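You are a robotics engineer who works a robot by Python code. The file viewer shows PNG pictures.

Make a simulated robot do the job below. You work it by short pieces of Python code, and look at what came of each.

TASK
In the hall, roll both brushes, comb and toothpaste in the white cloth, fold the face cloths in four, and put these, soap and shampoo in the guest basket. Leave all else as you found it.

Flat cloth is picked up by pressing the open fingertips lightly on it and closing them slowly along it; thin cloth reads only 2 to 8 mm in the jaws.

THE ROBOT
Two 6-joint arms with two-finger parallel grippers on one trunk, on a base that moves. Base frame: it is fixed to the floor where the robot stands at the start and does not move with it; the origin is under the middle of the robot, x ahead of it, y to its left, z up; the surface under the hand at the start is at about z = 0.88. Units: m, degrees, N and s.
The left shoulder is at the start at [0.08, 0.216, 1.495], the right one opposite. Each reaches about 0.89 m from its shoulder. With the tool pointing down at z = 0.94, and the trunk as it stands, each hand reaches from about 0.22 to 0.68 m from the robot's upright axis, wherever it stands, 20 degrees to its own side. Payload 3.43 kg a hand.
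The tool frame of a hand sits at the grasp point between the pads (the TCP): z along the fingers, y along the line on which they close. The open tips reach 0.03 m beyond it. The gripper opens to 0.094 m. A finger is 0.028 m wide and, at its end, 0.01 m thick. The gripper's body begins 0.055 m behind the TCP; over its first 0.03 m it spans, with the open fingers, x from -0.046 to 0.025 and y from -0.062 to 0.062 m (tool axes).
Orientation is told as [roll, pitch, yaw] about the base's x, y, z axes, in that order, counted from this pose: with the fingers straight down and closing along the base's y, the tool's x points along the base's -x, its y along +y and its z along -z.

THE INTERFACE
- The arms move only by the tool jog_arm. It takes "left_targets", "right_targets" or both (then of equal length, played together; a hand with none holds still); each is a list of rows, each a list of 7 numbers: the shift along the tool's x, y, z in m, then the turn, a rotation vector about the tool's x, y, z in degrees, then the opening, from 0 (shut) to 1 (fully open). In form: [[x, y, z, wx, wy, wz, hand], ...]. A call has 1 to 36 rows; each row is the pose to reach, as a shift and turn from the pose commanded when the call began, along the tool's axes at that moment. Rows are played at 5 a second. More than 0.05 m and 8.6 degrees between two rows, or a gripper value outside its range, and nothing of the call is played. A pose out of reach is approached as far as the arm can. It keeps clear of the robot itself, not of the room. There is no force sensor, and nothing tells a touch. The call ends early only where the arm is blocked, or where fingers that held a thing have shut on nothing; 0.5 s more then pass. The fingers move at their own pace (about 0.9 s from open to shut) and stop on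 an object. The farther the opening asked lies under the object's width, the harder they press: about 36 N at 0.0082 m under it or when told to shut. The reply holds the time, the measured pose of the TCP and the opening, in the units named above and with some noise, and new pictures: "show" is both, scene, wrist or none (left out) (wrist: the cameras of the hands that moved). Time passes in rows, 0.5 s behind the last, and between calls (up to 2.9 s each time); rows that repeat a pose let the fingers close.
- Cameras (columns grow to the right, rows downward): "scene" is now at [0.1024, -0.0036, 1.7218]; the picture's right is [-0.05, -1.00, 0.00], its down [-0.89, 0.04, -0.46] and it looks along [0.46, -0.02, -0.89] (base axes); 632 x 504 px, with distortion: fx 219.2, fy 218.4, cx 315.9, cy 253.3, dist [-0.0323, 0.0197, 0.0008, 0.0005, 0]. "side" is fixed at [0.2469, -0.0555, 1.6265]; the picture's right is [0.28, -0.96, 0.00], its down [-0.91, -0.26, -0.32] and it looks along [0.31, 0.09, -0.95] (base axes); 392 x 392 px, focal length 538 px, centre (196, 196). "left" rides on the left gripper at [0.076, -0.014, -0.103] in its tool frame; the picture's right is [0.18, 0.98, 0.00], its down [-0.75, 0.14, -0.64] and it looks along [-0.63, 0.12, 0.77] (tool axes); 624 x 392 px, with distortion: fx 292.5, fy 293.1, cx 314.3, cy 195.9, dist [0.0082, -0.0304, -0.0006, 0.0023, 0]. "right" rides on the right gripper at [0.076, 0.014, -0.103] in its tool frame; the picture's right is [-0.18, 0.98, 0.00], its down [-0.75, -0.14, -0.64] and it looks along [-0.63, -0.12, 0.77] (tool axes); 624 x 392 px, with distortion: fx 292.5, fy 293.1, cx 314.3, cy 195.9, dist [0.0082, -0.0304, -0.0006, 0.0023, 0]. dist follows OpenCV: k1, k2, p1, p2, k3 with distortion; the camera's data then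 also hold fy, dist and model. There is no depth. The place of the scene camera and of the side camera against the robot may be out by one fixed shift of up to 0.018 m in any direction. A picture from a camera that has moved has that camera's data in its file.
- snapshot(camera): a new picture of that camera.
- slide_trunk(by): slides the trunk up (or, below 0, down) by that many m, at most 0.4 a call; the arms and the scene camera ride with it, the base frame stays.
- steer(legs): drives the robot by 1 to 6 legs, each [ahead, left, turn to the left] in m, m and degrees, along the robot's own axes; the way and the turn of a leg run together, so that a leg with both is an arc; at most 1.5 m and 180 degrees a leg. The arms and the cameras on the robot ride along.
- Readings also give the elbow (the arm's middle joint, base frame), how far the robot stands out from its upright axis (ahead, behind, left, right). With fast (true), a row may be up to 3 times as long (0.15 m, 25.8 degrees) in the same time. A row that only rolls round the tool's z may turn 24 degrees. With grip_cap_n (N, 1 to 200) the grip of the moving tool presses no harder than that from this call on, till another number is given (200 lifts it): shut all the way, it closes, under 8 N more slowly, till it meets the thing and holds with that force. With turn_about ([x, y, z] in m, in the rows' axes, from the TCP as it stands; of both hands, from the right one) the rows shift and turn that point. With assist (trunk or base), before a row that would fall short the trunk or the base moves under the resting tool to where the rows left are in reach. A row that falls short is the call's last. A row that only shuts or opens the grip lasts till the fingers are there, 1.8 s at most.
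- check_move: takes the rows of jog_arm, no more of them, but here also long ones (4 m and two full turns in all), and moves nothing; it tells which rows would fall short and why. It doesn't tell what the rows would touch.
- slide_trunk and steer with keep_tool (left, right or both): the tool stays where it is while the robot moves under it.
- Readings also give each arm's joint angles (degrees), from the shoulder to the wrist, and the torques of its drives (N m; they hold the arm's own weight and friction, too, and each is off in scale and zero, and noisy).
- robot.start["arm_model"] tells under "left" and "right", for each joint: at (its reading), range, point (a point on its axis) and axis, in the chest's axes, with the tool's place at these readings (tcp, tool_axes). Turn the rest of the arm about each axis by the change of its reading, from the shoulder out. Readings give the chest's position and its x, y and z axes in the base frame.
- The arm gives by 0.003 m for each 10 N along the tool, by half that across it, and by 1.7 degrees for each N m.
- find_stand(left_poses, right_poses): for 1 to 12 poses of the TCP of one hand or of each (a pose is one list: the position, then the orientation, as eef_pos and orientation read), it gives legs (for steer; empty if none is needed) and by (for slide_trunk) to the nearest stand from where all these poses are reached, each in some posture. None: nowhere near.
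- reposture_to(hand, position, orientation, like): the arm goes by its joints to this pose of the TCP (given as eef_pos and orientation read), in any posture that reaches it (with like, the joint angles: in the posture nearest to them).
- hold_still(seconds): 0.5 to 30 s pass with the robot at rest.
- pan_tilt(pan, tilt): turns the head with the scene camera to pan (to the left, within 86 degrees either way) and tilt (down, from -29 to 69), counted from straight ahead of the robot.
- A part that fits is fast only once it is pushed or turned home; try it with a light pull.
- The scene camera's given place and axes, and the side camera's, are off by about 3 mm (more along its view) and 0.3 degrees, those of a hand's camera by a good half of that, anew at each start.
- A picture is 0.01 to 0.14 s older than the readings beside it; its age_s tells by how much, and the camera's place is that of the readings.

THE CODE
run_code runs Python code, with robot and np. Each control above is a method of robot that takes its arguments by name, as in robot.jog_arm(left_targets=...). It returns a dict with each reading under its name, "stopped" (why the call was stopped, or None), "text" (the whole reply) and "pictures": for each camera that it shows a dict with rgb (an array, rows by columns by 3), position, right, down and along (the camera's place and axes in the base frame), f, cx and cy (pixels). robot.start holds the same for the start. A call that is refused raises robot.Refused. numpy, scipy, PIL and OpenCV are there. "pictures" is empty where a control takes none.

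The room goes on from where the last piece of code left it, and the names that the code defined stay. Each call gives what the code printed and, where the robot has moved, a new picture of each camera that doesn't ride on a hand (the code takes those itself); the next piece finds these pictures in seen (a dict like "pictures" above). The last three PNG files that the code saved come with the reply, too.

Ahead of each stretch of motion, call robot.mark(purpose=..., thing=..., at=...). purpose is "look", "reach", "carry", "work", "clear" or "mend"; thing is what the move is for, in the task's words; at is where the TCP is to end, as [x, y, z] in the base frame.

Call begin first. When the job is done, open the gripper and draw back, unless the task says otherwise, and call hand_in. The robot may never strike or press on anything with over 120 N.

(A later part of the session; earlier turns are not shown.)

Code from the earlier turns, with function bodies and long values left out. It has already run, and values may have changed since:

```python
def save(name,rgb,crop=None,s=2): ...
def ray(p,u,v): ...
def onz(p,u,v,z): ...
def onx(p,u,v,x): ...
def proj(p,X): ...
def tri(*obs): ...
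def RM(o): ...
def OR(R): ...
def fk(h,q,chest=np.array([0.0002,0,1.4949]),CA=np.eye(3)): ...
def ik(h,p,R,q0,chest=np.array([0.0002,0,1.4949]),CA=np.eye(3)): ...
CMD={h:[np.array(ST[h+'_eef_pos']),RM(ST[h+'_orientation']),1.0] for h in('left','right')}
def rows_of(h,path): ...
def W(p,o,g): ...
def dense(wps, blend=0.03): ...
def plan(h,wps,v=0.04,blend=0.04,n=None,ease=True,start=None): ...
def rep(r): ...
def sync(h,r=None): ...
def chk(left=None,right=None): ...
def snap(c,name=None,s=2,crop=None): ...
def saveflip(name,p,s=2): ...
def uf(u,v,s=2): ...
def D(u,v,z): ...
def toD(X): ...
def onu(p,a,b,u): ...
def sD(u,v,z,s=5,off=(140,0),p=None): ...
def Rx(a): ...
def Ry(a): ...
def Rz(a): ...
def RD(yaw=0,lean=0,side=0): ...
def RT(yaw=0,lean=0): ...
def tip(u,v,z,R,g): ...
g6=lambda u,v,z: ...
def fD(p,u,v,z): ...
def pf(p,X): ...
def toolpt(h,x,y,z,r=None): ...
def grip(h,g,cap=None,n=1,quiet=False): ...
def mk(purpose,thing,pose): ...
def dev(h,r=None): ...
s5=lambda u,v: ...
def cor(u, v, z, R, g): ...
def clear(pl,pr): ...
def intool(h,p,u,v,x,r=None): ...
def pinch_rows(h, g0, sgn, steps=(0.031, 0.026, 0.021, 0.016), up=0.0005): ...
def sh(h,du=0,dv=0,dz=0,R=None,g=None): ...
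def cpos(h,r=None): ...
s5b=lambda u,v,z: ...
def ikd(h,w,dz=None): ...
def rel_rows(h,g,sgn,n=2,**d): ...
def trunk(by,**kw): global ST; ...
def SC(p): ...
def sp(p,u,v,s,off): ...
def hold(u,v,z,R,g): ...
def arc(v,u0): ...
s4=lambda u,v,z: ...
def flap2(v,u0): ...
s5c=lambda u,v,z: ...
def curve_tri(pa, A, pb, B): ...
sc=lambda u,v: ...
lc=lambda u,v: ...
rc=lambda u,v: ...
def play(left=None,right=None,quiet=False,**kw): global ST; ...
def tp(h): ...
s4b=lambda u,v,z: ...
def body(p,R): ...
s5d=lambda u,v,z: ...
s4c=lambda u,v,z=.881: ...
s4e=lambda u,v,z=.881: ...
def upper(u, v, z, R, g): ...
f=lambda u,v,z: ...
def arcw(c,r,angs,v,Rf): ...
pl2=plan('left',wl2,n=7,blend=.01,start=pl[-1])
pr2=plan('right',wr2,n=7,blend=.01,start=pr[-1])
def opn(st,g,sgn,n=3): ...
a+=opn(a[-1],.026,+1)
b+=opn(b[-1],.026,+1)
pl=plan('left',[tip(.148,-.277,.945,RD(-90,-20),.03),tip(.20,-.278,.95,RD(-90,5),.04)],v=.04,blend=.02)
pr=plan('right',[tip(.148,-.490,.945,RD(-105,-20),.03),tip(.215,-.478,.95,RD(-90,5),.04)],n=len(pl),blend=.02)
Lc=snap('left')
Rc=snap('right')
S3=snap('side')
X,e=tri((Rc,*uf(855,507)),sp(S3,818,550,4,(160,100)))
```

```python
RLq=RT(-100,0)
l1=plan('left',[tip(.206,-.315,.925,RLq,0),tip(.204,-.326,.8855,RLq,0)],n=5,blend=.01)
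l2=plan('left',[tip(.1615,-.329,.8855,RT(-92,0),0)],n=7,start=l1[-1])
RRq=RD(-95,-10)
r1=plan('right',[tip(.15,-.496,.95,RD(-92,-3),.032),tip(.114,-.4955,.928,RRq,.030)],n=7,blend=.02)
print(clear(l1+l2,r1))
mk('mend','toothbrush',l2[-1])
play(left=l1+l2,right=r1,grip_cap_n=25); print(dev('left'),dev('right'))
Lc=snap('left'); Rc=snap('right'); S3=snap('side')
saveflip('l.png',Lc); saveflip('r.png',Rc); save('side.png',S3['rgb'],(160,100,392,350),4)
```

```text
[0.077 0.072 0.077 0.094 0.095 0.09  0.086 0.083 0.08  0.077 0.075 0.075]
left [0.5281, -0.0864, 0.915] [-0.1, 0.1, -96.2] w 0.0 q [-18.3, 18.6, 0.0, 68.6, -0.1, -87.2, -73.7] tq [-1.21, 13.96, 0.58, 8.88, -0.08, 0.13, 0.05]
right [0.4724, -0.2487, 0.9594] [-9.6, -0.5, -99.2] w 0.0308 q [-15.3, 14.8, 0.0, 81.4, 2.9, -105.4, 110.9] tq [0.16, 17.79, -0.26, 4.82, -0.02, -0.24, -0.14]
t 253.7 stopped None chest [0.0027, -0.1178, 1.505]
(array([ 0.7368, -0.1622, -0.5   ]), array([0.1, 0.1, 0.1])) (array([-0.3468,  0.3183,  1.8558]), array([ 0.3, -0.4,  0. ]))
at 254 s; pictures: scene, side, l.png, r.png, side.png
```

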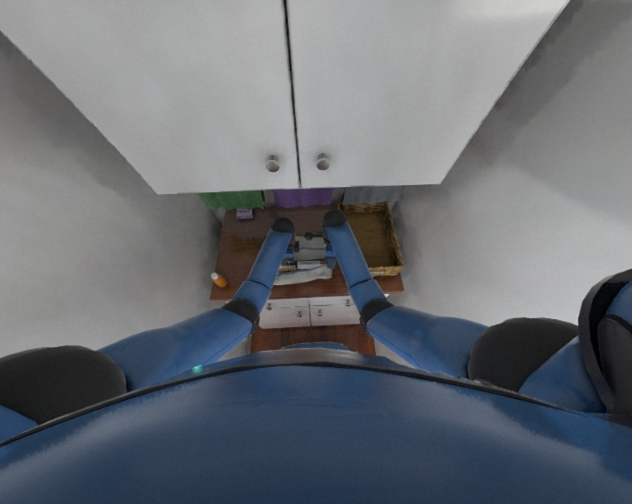

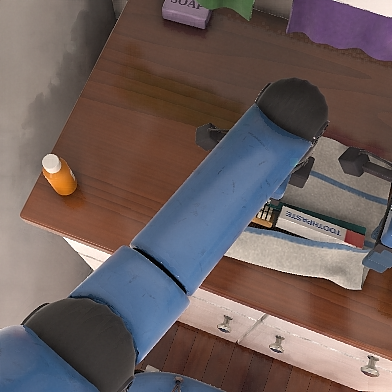

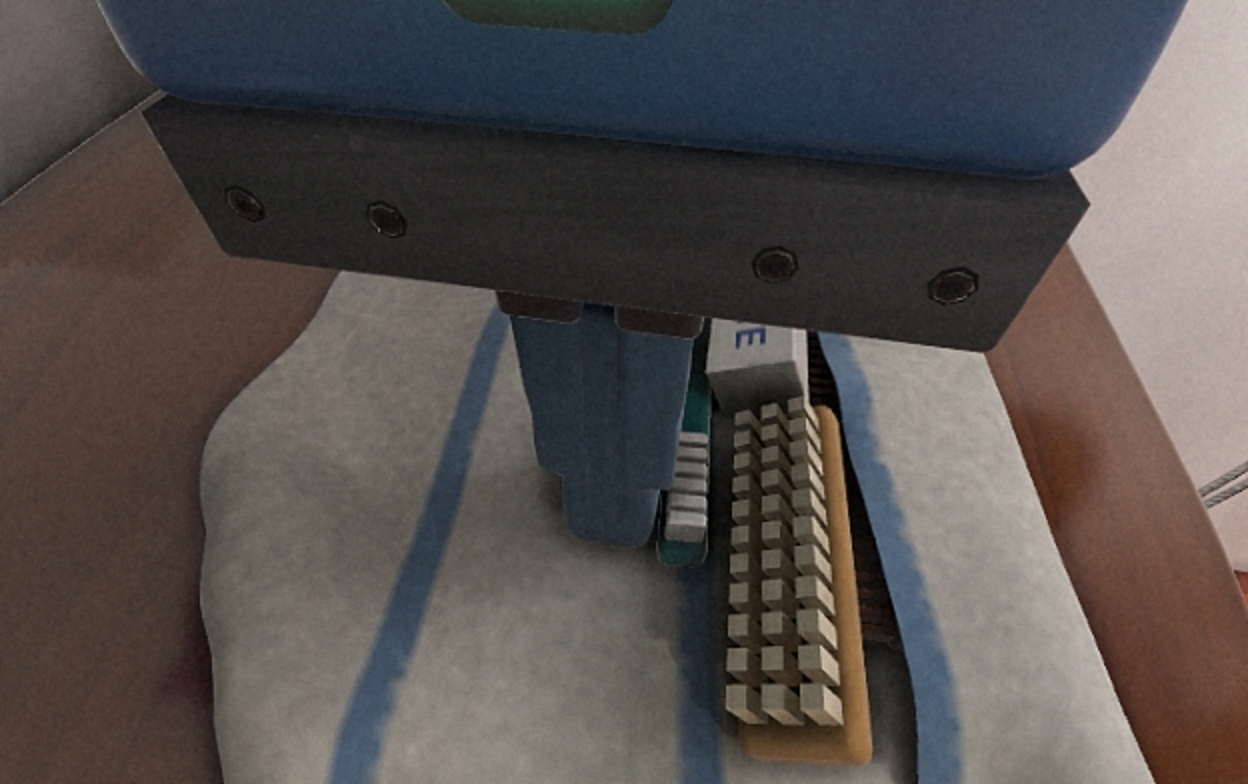

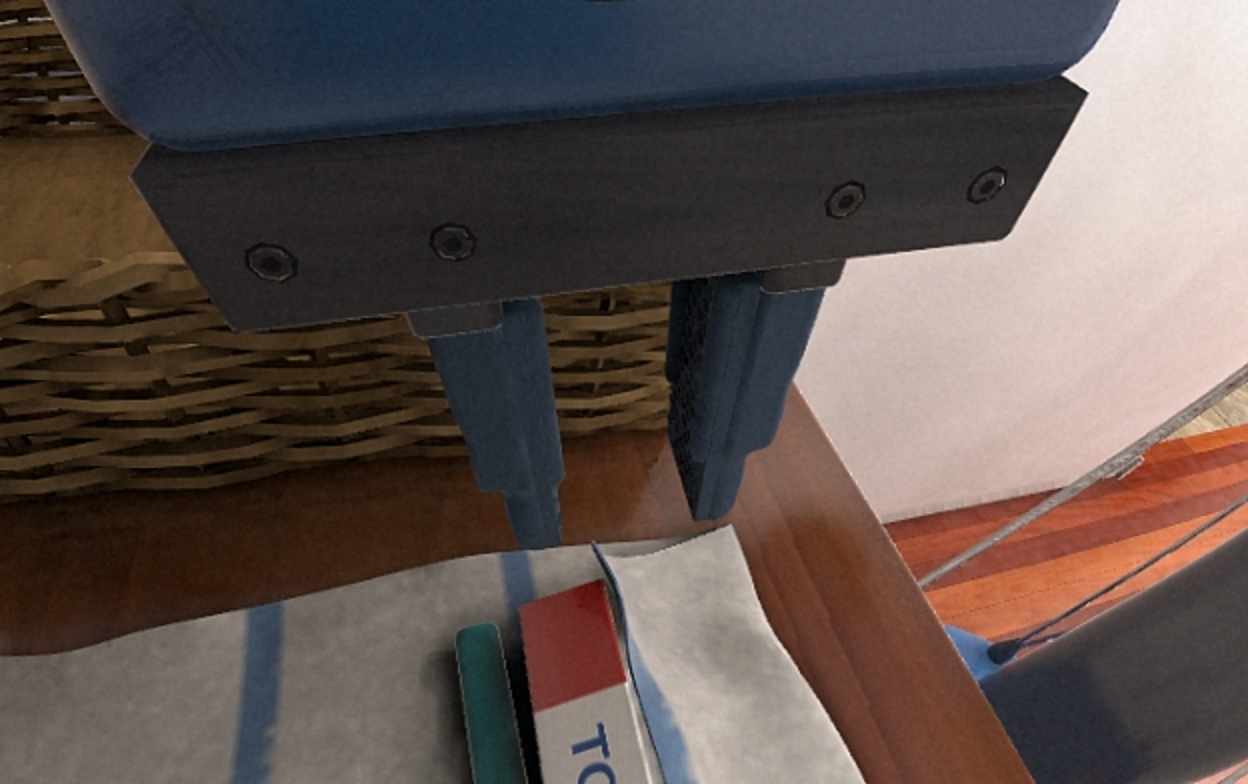

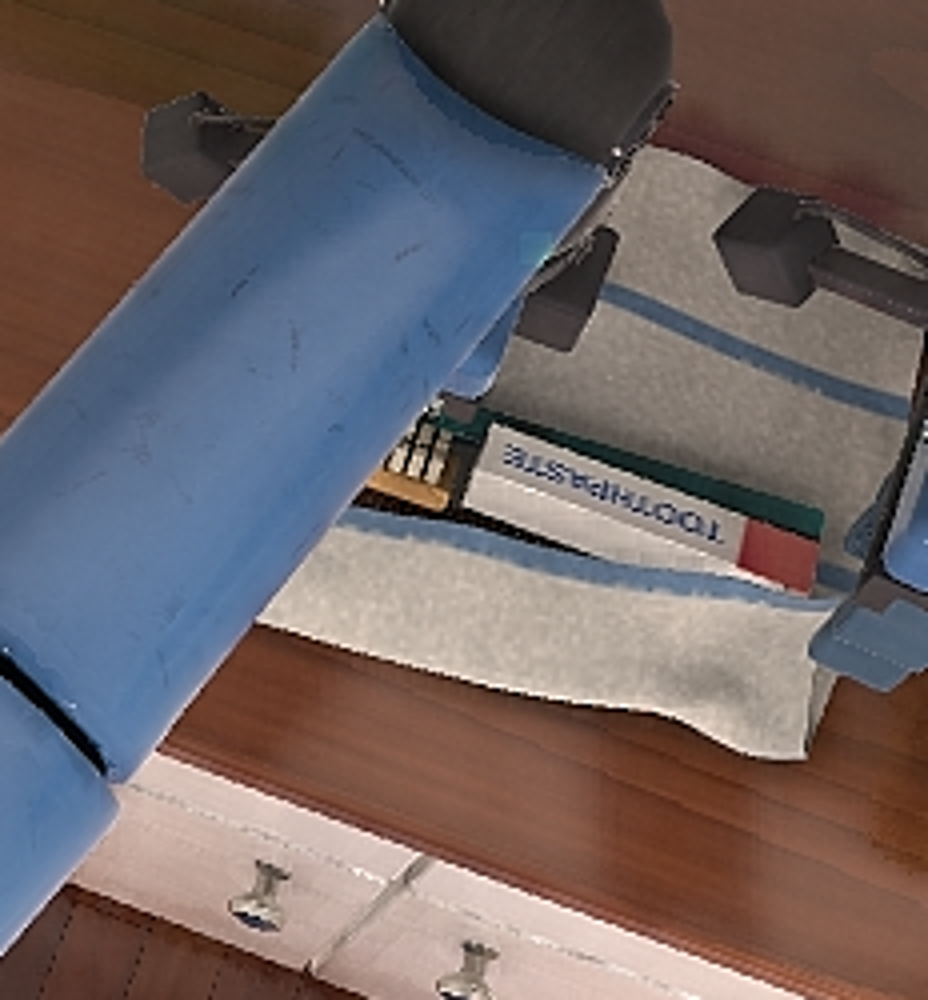

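```python
X,e=tri((Rc,*uf(593,541)),sp(S3,836,601,4,(160,100)));print('NR corner',toD(X).round(4),e)
print('carton R',[fD(Rc,*q,z).round(4) for q,z in [((520,605),.902),((602,580),.908)]],'edge',[fD(Rc,*q,z).round(4) for q,z in [((612,556),.90),((670,548),.893),((731,524),.89)]],'tb',fD(Rc,475,625,.889).round(4))
l1=plan('left',[tip(.157,-.329,.8855,RT(-92,0),0)],n=2)
l1+=plan('left',[tip(.160,-.325,.925,RT(-92,0),0.01),tip(.105,-.262,.925,RD(-88,-5),.032)],v=.035,blend=.015,start=l1[-1])
r1=plan('right',[tip(.110,-.4975,.894,RRq,.030)],n=4)
mk('reach','white cloth',r1[-1])
play(left=l1,right=r1); print(dev('left'),dev('right'))
Lc=snap('left'); Rc=snap('right')
saveflip('l.png',Lc); saveflip('r.png',Rc)
```

```text
NR corner [ 0.1177 -0.49    0.9099] [0.0021, 0.0021]
carton R [array([ 0.14  , -0.4816,  0.902 ]), array([ 0.1182, -0.4814,  0.908 ])] edge [array([ 0.1114, -0.4911,  0.9   ]), array([ 0.0906, -0.4933,  0.893 ]), array([ 0.0656, -0.4988,  0.89  ])] tb [ 0.1517 -0.4837  0.889 ]
left [0.4791, -0.0149, 0.9549] [-4.8, -0.1, -92.1] w 0.032 q [-10.8, 9.0, 0.0, 88.8, 1.2, -102.5, -76.9] tq [-0.57, 11.47, 0.54, 9.09, -0.18, -0.12, -0.01]
right [0.4681, -0.2502, 0.9255] [-9.6, -0.5, -99.2] w 0.0308 q [-15.2, 14.4, 0.0, 75.8, 2.8, -99.4, 110.5] tq [-0.29, 18.13, -0.36, 4.6, -0.03, -0.18, -0.1]
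t 255.4 stopped None chest [0.0022, -0.1177, 1.505]
(array([0.3991, 0.4625, 0.0142]), array([-0.3, -0.2,  0.2])) (array([-0.5222,  0.5001,  1.9558]), array([ 0.3, -0.4,  0. ]))
at 255 s; pictures: scene, side, l.png, r.png
```

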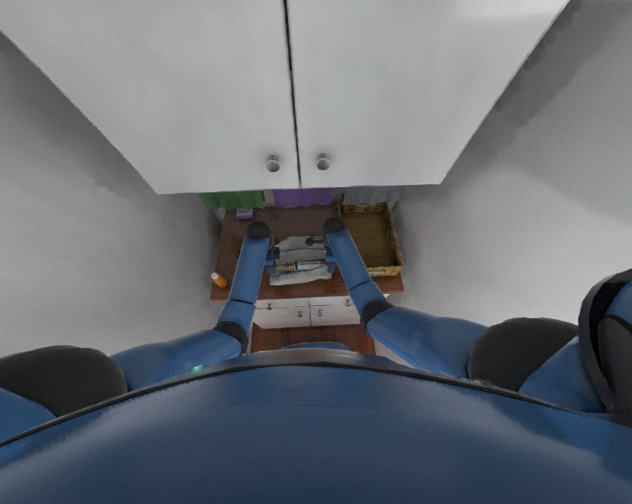

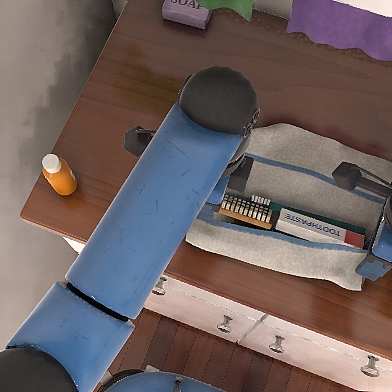

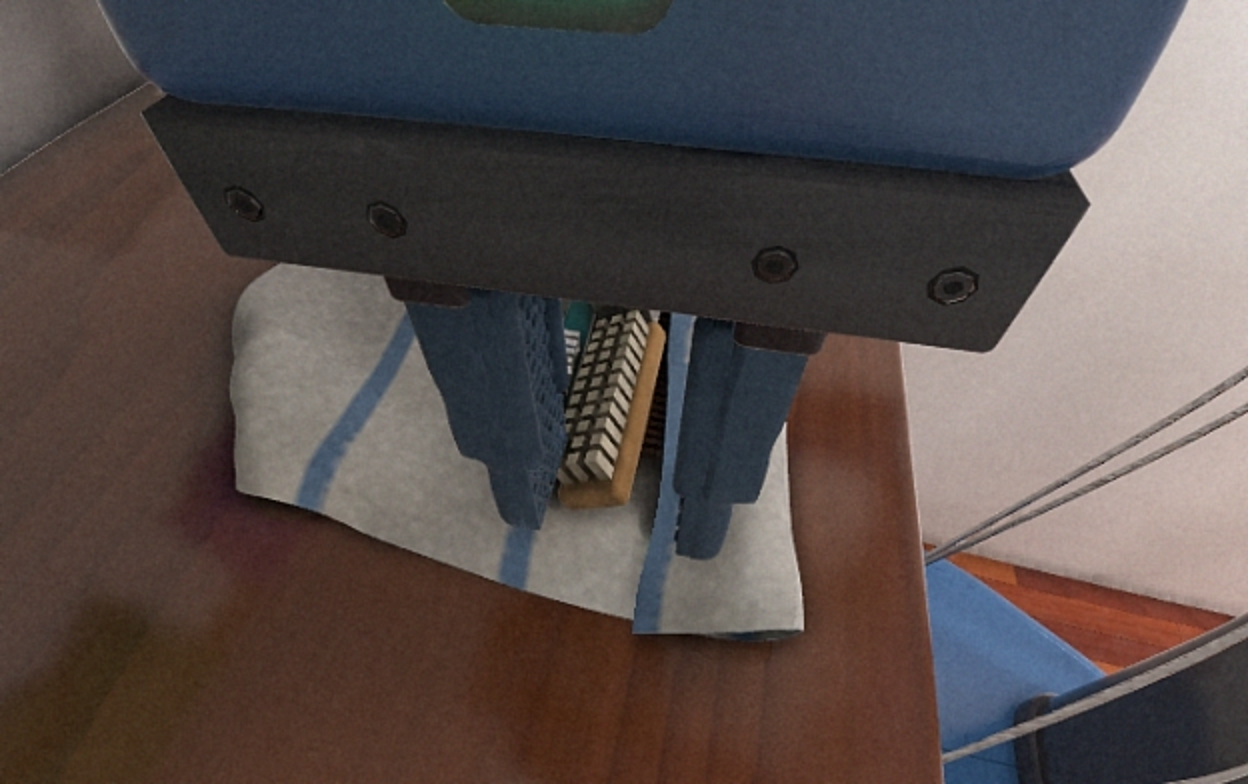

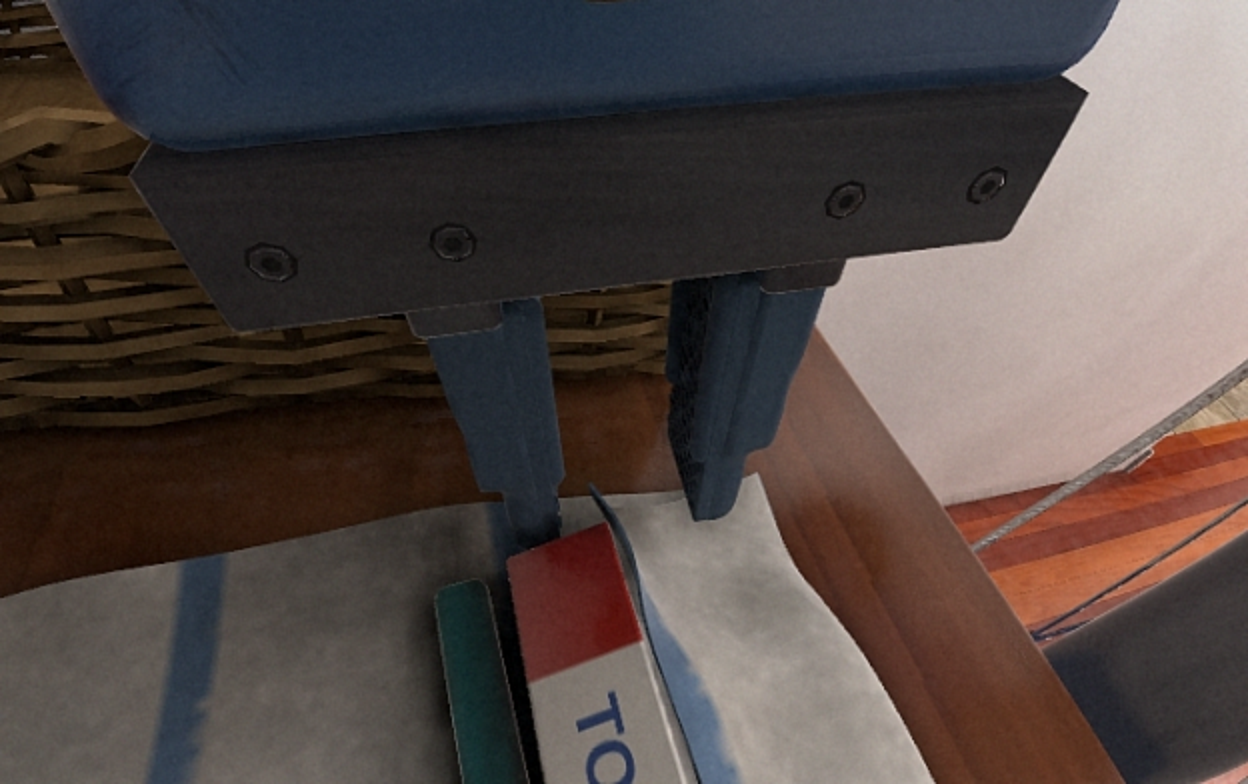

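```python
r1=plan('right',[tip(.110,-.4912,.892,RRq,.030)],n=2)
play(right=r1,quiet=True)
pr=pinch_rows('right',.030,-1,steps=(.024,.018,.013),up=0.0)
play(right=pr,grip_cap_n=25); print(dev('right'),tp('right'))
Rc=snap('right'); saveflip('r.png',Rc)
```

```text
left [0.4787, -0.0152, 0.9544] [-4.9, 0.0, -92.2] w 0.032 q [-10.9, 9.0, 0.0, 88.8, 1.1, -102.5, -76.9] tq [-0.76, 11.31, 0.59, 9.17, -0.08, -0.05, 0.04]
right [0.4568, -0.2413, 0.9248] [-10.0, -0.6, -99.2] w 0.002 q [-16.6, 13.1, 0.0, 77.5, 3.2, -100.1, 112.0] tq [0.42, 17.9, -0.41, 4.56, -0.06, -0.2, -0.16]
t 257.4 stopped None chest [0.0023, -0.1177, 1.505]
(array([-0.685 ,  1.1819,  1.1799]), array([ 0.3, -0. ,  0. ])) [ 0.0982 -0.4902  0.8941]
at 258 s; pictures: scene, side, r.png
```

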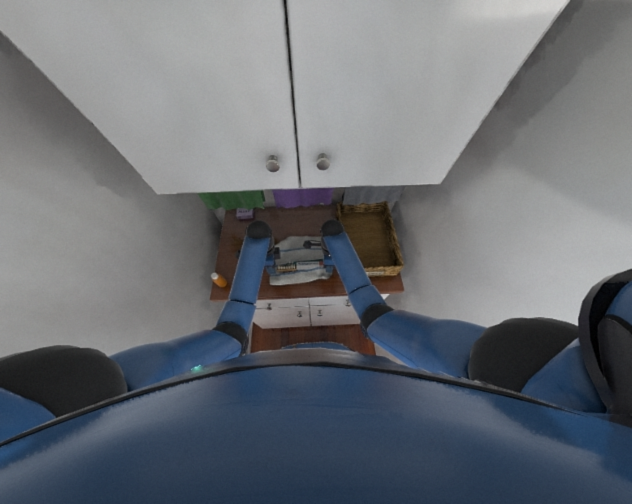

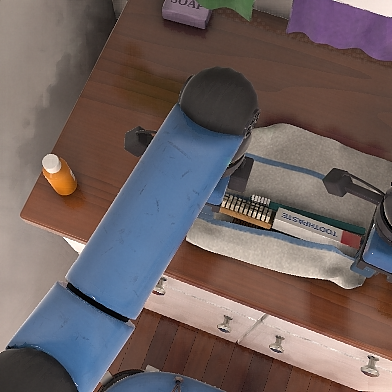

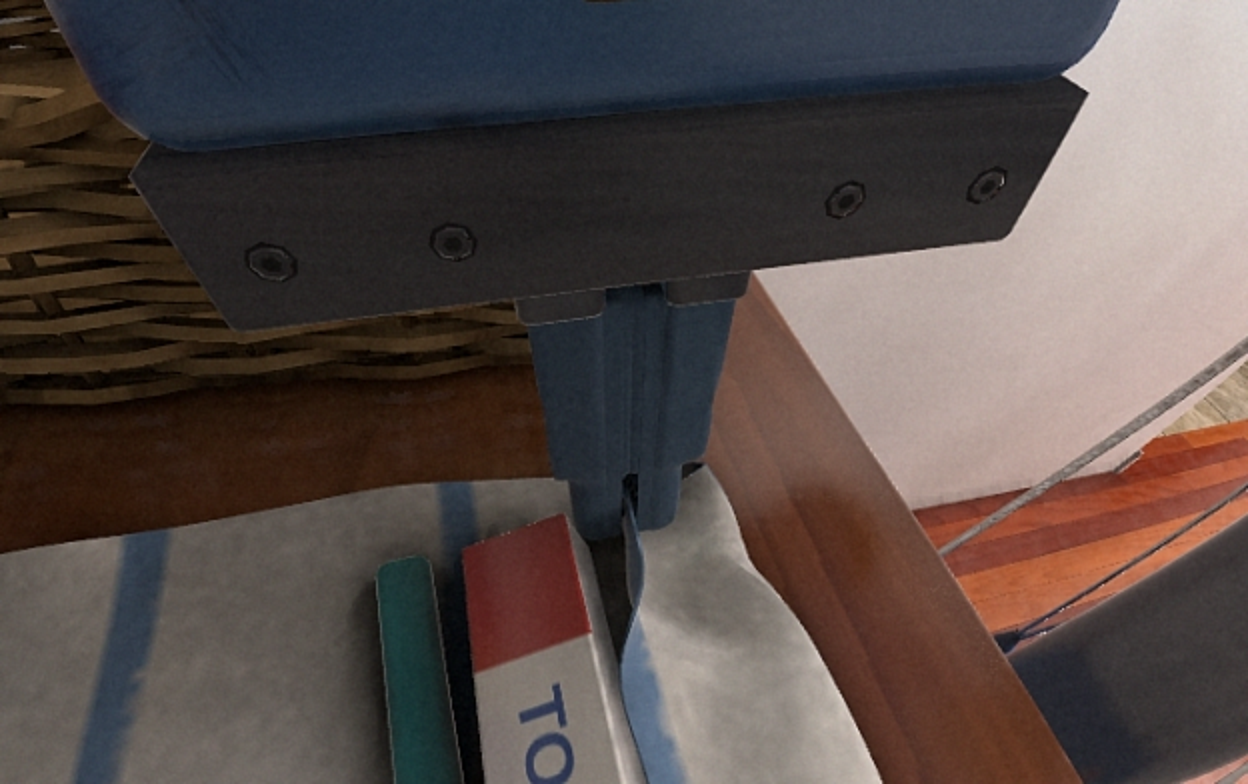

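```python
r1=plan('right',[tip(.088,-.492,.915,RD(-93,-3),0),tip(.068,-.495,.938,RD(-90,5),0)],n=4,blend=.01)
mk('work','white cloth',r1[-1])
play(right=r1); print(dev('right'))
Lc=snap('left'); Rc=snap('right'); S3=snap('side')
saveflip('l.png',Lc); save('side.png',S3['rgb'],(160,100,392,350),4)
```

```text
left [0.4791, -0.0152, 0.9543] [-4.9, 0.0, -92.2] w 0.032 q [-10.9, 9.0, 0.0, 88.8, 1.1, -102.5, -76.9] tq [-0.77, 10.95, 0.68, 9.51, -0.08, -0.02, 0.03]
right [0.4188, -0.2442, 0.97] [4.9, -0.1, -94.4] w 0.002 q [-20.2, -1.1, 0.0, 103.6, -1.8, -97.8, 110.1] tq [0.34, 12.13, -0.43, 4.92, -0.04, -0.09, -0.14]
t 258.8 stopped None chest [0.0026, -0.1177, 1.505]
(array([-0.3092,  0.2868,  2.1142]), array([-0.1,  0.1, -0.1]))
at 259 s; pictures: scene, side, l.png, side.png
```

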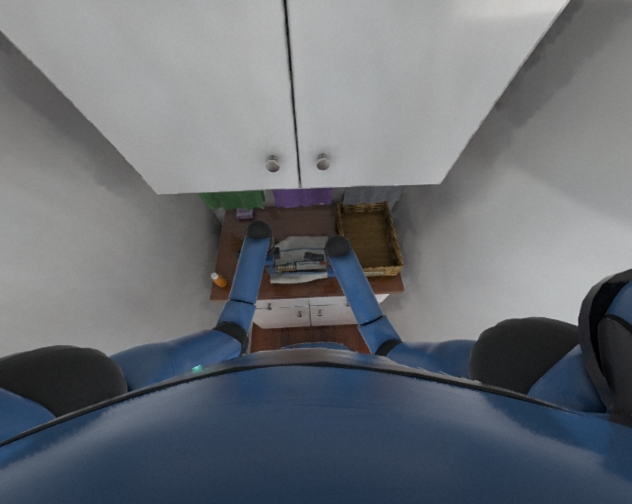

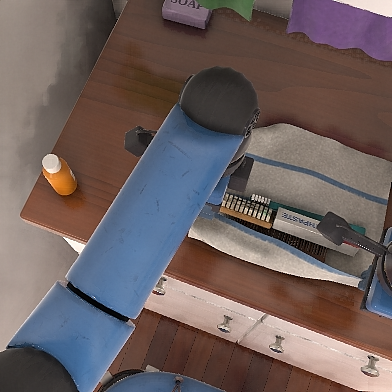

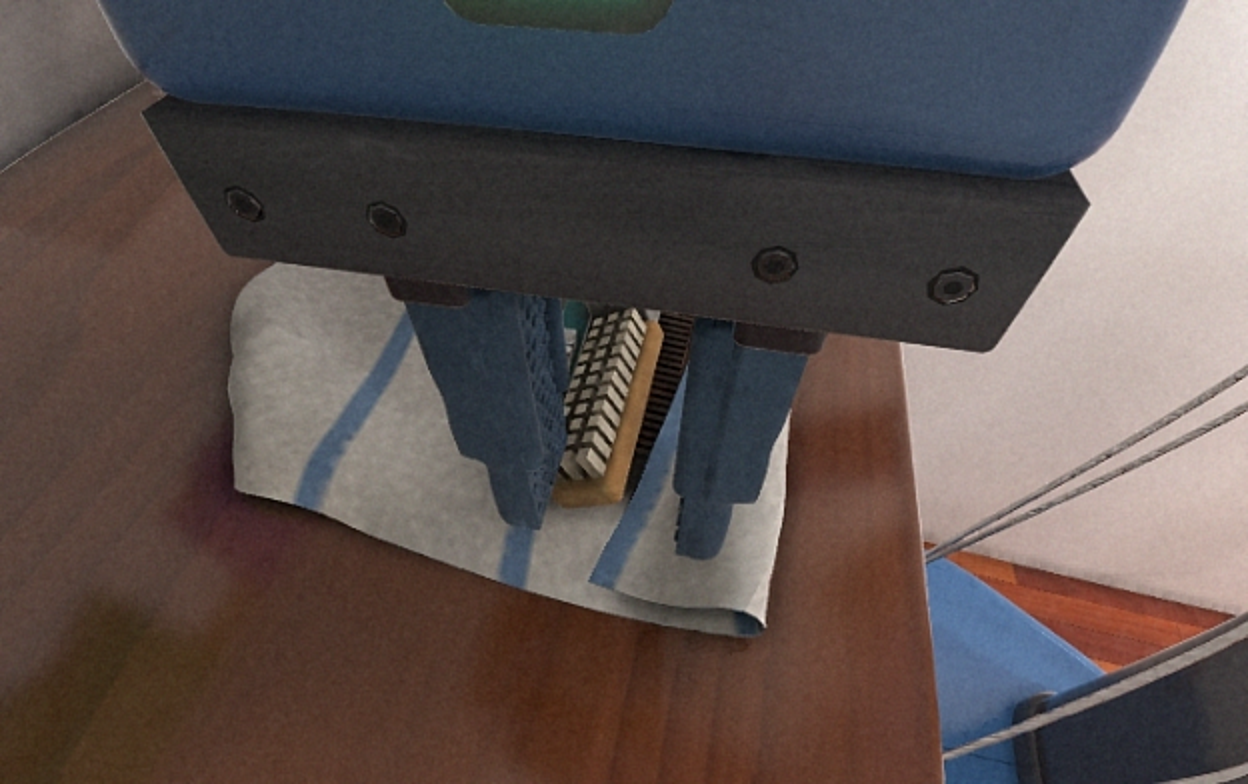

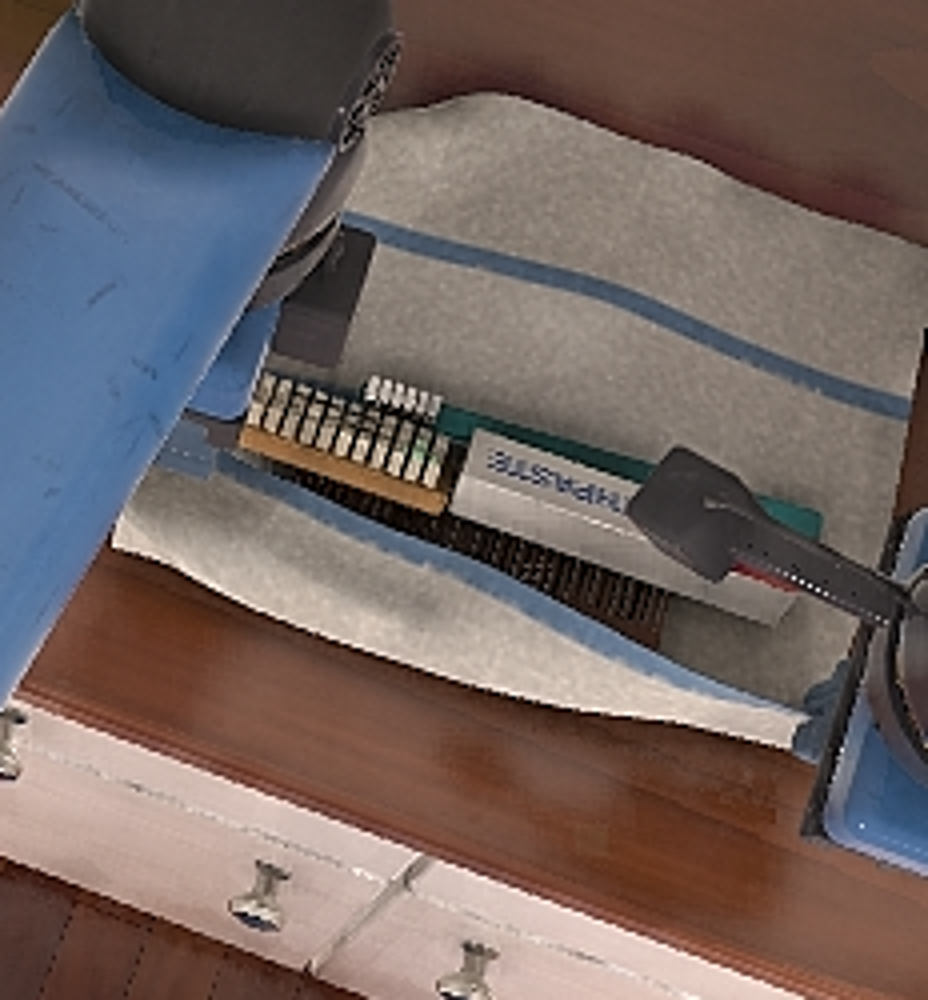

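```python
r1=plan('right',[tip(.028,-.496,.922,RD(-90,25),0)],n=4,blend=.01)
play(right=r1); print(dev('right'))
Lc=snap('left'); Rc=snap('right'); S3=snap('side')
saveflip('l.png',Lc); save('side.png',S3['rgb'],(160,100,392,350),4)
```

```text
left [0.4794, -0.0155, 0.9545] [-4.9, 0.0, -92.2] w 0.032 q [-11.0, 9.0, 0.0, 88.7, 1.1, -102.5, -76.9] tq [-0.94, 11.57, 0.57, 8.89, -0.1, -0.07, 0.05]
right [0.3689, -0.2411, 0.9501] [25.2, 0.4, -94.5] w 0.0016 q [-29.8, -18.7, 0.0, 112.8, -12.7, -72.2, 121.8] tq [0.48, 5.05, -0.31, 5.25, -0.22, 0.12, -0.17]
t 260.4 stopped None chest [0.0028, -0.1177, 1.505]
(array([-0.2373,  0.6366,  0.9108]), array([ 0.4, -0.2, -0.2]))
at 261 s; pictures: scene, side, l.png, side.png
```

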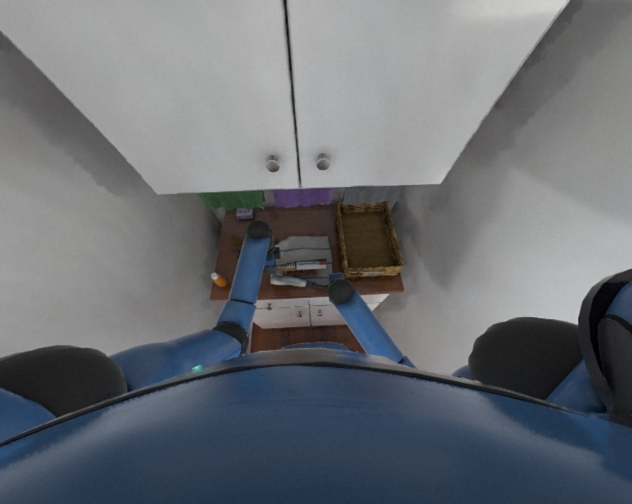

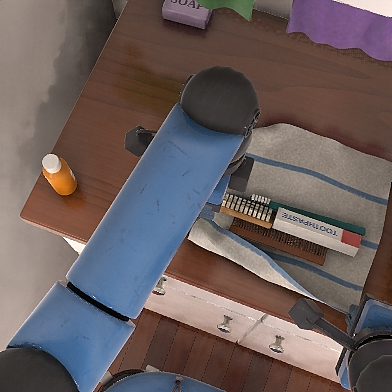

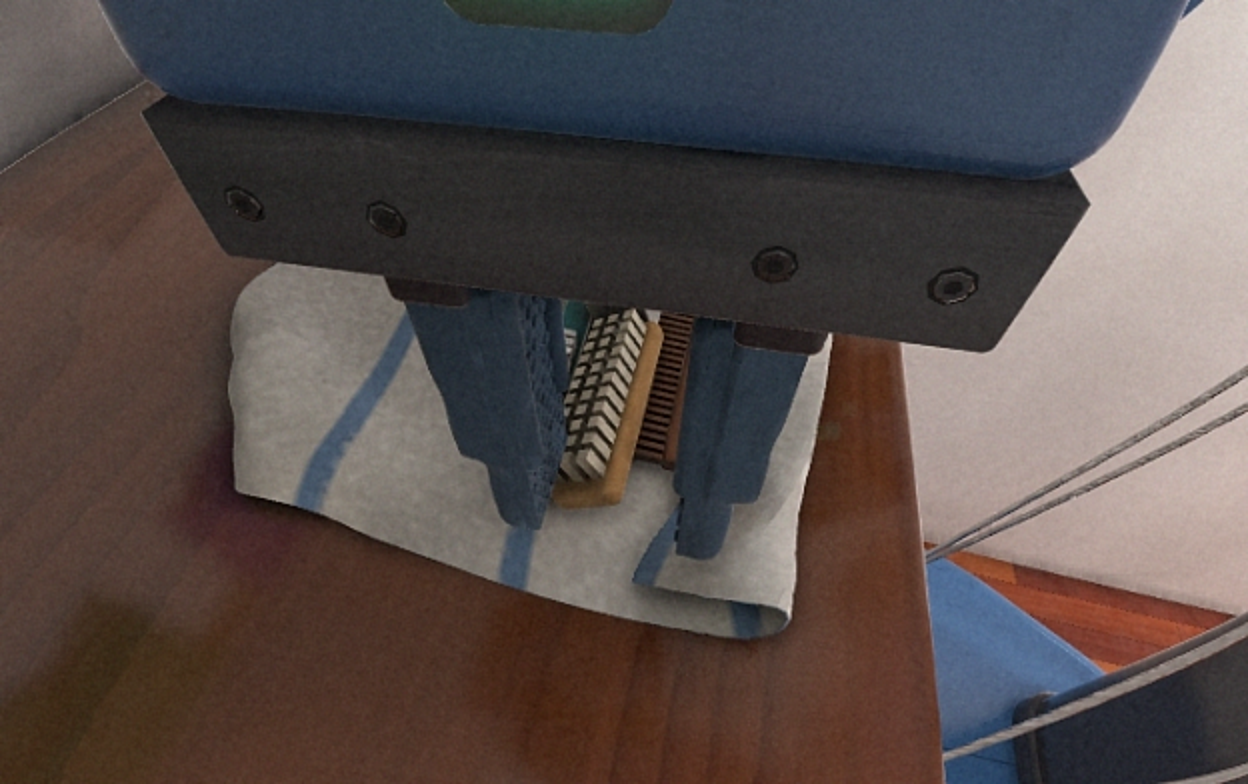

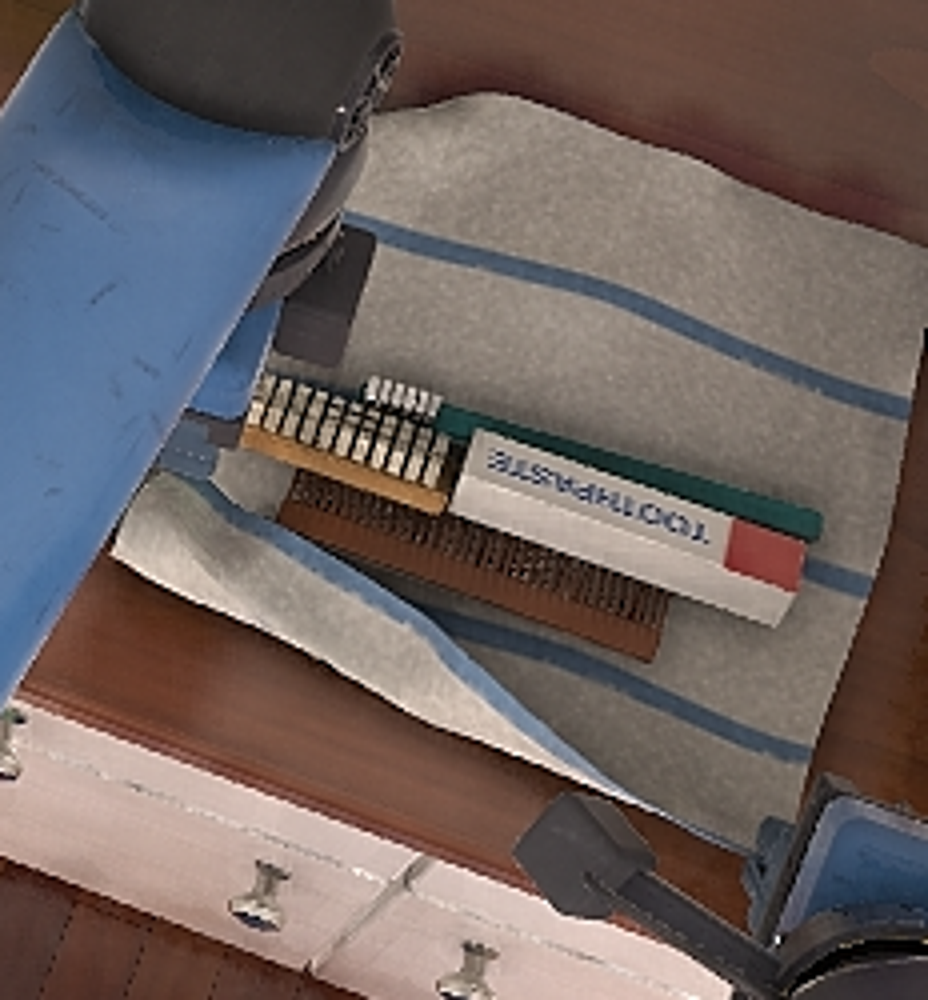

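```python
def ps(X,s,off): 
    a=proj(SC(S3),X);return ((a-np.array(off)+.5)*s-.5).round(0)
for q in [(633,583),(655,540),(677,507),(700,590),(788,612)]:
    print(q,[(z,fD(Lc,*q,z)[:2].round(4),ps(onz(Lc,*uf(*q),z),4,(160,100))[0]) for z in(.884,.890,.896,.902)])
save('side8.png',S3['rgb'],(180,195,280,275),10)
```

```text
(633, 583) [(0.884, array([ 0.0966, -0.2557]), array([173., 449.])), (0.89, array([ 0.0967, -0.2533]), array([167., 441.])), (0.896, array([ 0.0969, -0.2509]), array([161., 434.])), (0.902, array([ 0.097 , -0.2485]), array([155., 426.]))]
(655, 540) [(0.884, array([ 0.0926, -0.2711]), array([210., 473.])), (0.89, array([ 0.0929, -0.2681]), array([203., 465.])), (0.896, array([ 0.0932, -0.2652]), array([196., 456.])), (0.902, array([ 0.0934, -0.2623]), array([189., 448.]))]
(677, 507) [(0.884, array([ 0.0876, -0.2845]), array([240., 498.])), (0.89, array([ 0.088 , -0.2811]), array([232., 489.])), (0.896, array([ 0.0885, -0.2777]), array([225., 480.])), (0.902, array([ 0.0889, -0.2743]), array([216., 471.]))]
(700, 590) [(0.884, array([ 0.0763, -0.2587]), array([162., 502.])), (0.89, array([ 0.0772, -0.2562]), array([156., 493.])), (0.896, array([ 0.078 , -0.2537]), array([150., 484.])), (0.902, array([ 0.0788, -0.2512]), array([145., 475.]))]
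(788, 612) [(0.884, array([ 0.0493, -0.2588]), array([136., 571.])), (0.89, array([ 0.0511, -0.2563]), array([131., 560.])), (0.896, array([ 0.0529, -0.2537]), array([126., 549.])), (0.902, array([ 0.0547, -0.2512]), array([120., 537.]))]
at 261 s; pictures: side8.png
```

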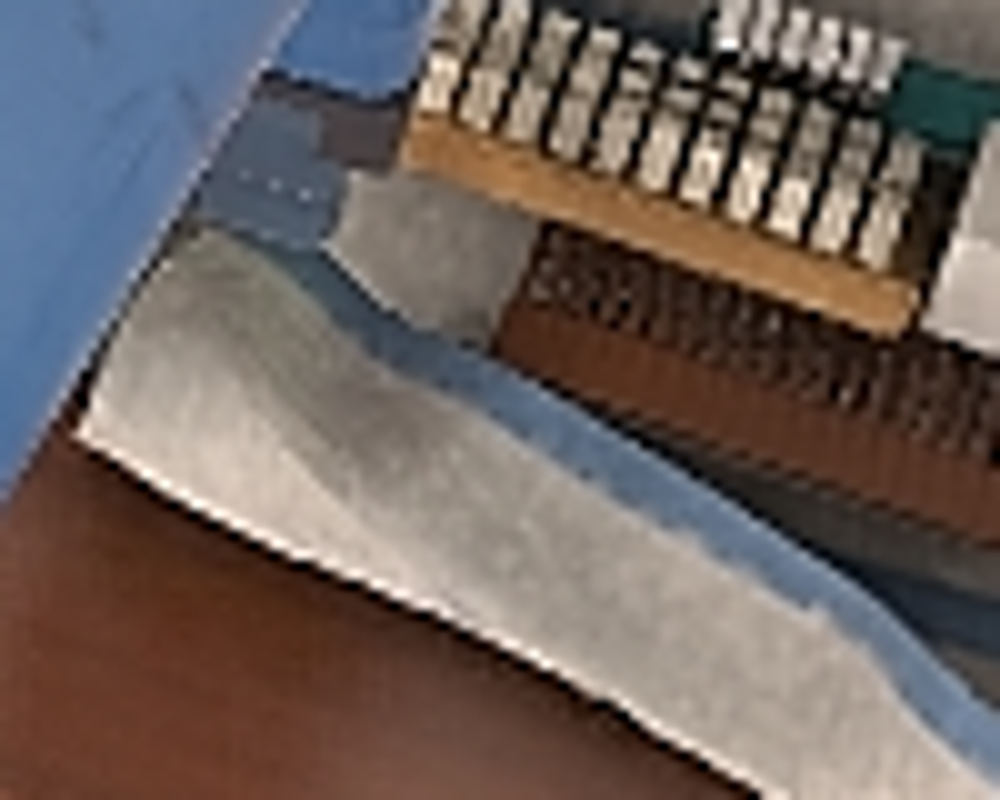

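```python
RV_=RD(-92,0)
l1=plan('left',[upper(.105,-.262,.905,RV_,.066),upper(.104,-.263,.8830,RV_,.066)],n=4,blend=.008)
l1+=plan('left',[upper(.085,-.264,.8830,RV_,.066),upper(.034,-.270,.8832,RV_,.062)],v=.012,start=l1[-1],blend=.005)
print(len(l1),clear(l1,[tuple(CMD['right'])]).min())
mk('reach','white cloth',l1[-1])
play(left=l1); print(dev('left'))
Lc=snap('left'); S3=snap('side')
saveflip('l.png',Lc); save('side.png',S3['rgb'],(160,100,392,350),4)
```

```text
11 0.118
left [0.3744, -0.0146, 0.9131] [0.1, 0.3, -96.5] w 0.0628 q [-17.0, -9.4, 0.0, 101.9, -0.3, -92.5, -75.3] tq [-0.07, 4.8, 0.56, 9.54, 0.0, -0.04, -0.01]
right [0.3689, -0.241, 0.9504] [25.1, 0.4, -94.5] w 0.0016 q [-29.8, -18.6, 0.0, 112.8, -12.6, -72.4, 121.7] tq [0.04, 4.35, -0.27, 5.34, -0.26, 0.19, -0.13]
t 263.1 stopped None chest [0.0024, -0.1178, 1.505]
(array([ 0.5671, -0.1705, -0.1   ]), array([ 0.3, -0.1, -0.2]))
at 263 s; pictures: scene, side, l.png, side.png
```

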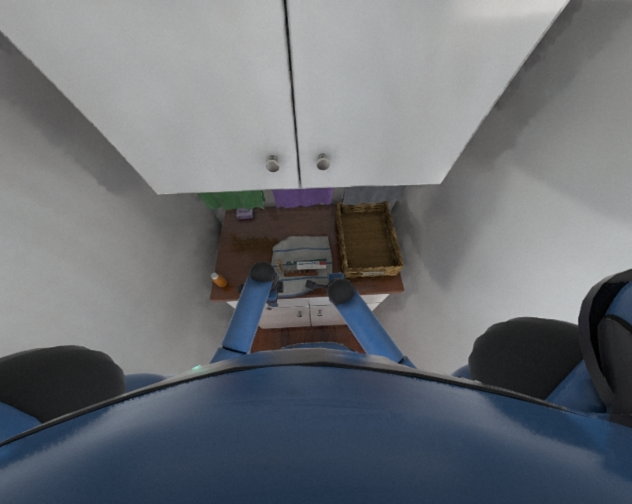

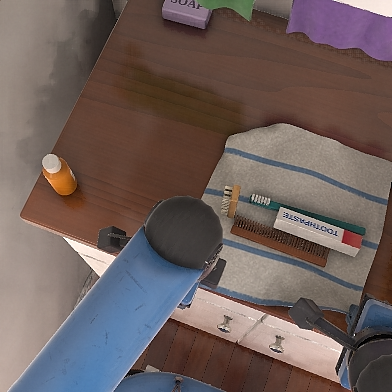

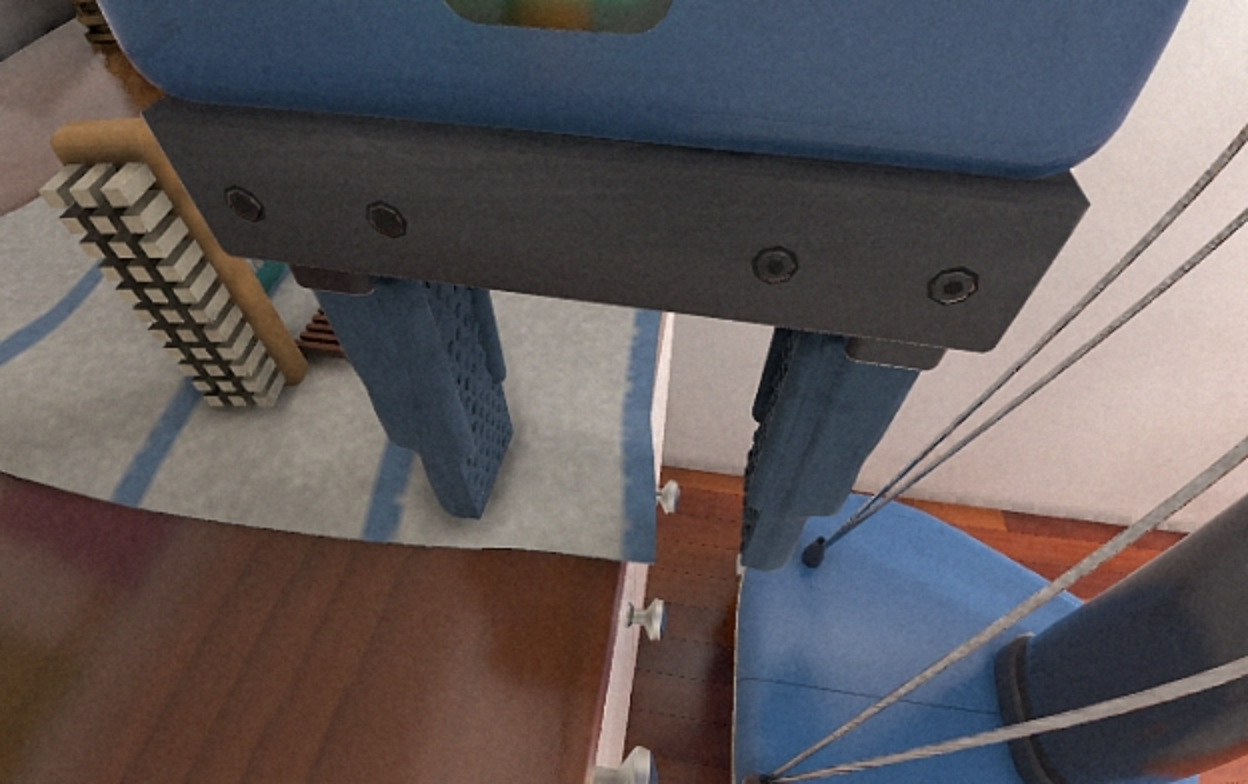

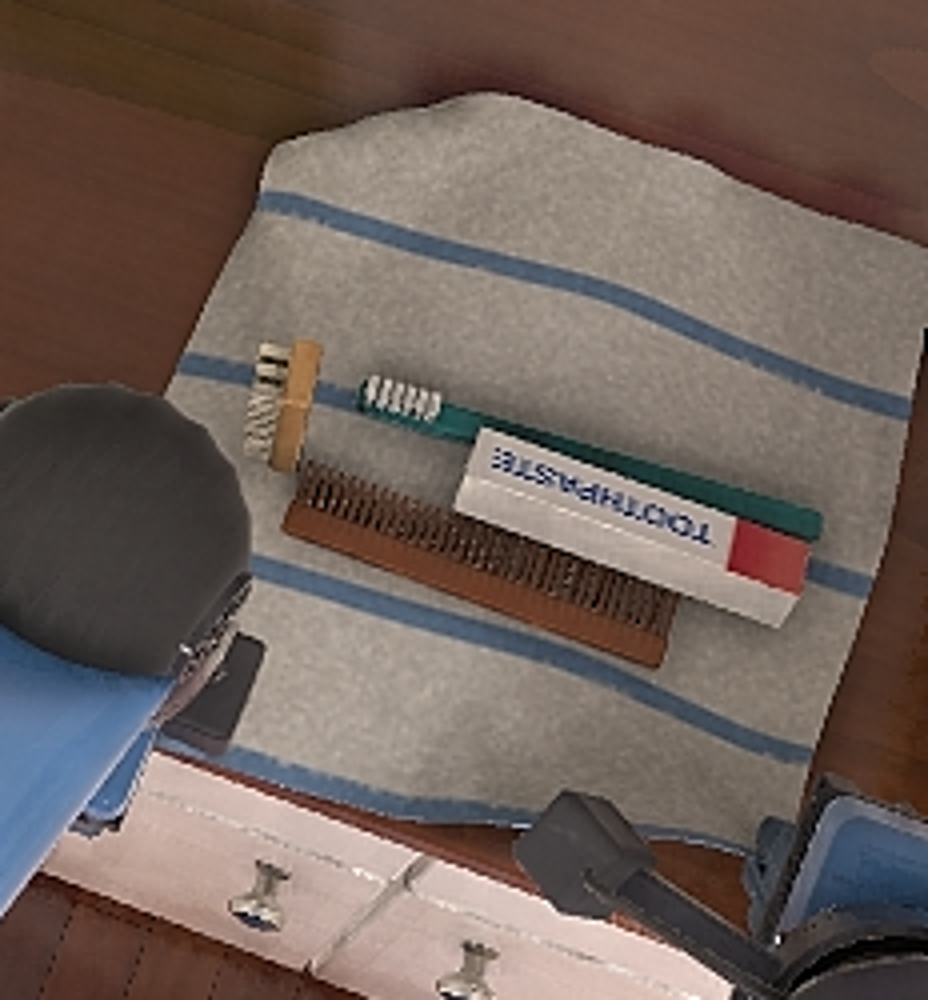

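```python
save('side8.png',S3['rgb'],(210,175,270,235),15)
save('lz.png',np.asarray(Lc['rgb'])[::-1,::-1],(0,40,200,230),5)
for nm,q,s_ in [('top near back',(150,118),(313,403)),('top far back',(70,125),(322,342)),('bottom near back',(305,378),(298,470)),('top near bristle',(105,190),(250,397))]:
    X,e=tri((Lc,*uf(*q)),sp(S3,*s_,4,(160,100)));print(nm,toD(X).round(4),e)
print('bottom bristles',fD(Lc,205,403,.884).round(4),fD(Lc,275,405,.884).round(4),fD(Lc,300,383,.883).round(4))
print('carton',[s4e(*q,z) for q,z in [((476,430),.901),((466,472),.906),((455,510),.887),((810,541),.901),((800,592),.906)]])
print('comb',[s4e(*q,.886) for q in [(303,460),(281,530),(678,594),(660,668)]],'tb',[s4e(*q,.889) for q in [(362,385),(360,410),(822,510),(820,538)]])
```

```text
top near back [ 0.1063 -0.2993  0.9587] [0.0014, 0.0014]
top far back [ 0.1265 -0.2961  0.9582] [0.0, 0.0]
bottom near back [ 0.1084 -0.2996  0.8746] [0.0009, 0.0009]
top near bristle [ 0.1027 -0.2785  0.9549] [0.002, 0.002]
bottom bristles [ 0.1257 -0.2791  0.884 ] [ 0.1052 -0.2814  0.884 ] [ 0.103  -0.2909  0.883 ]
carton [array([ 0.1354, -0.3552,  0.901 ]), array([ 0.1177, -0.3563,  0.906 ]), array([ 0.1093, -0.3577,  0.887 ]), array([ 0.1372, -0.4761,  0.901 ]), array([ 0.1167, -0.4765,  0.906 ])]
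comb [array([ 0.1083, -0.301 ,  0.886 ]), array([ 0.081 , -0.3021,  0.886 ]), array([ 0.1077, -0.4406,  0.886 ]), array([ 0.0801, -0.442 ,  0.886 ])] tb [array([ 0.1416, -0.3118,  0.889 ]), array([ 0.1323, -0.3142,  0.889 ]), array([ 0.154 , -0.4797,  0.889 ]), array([ 0.1438, -0.4817,  0.889 ])]
at 263 s; pictures: side8.png, lz.png
```

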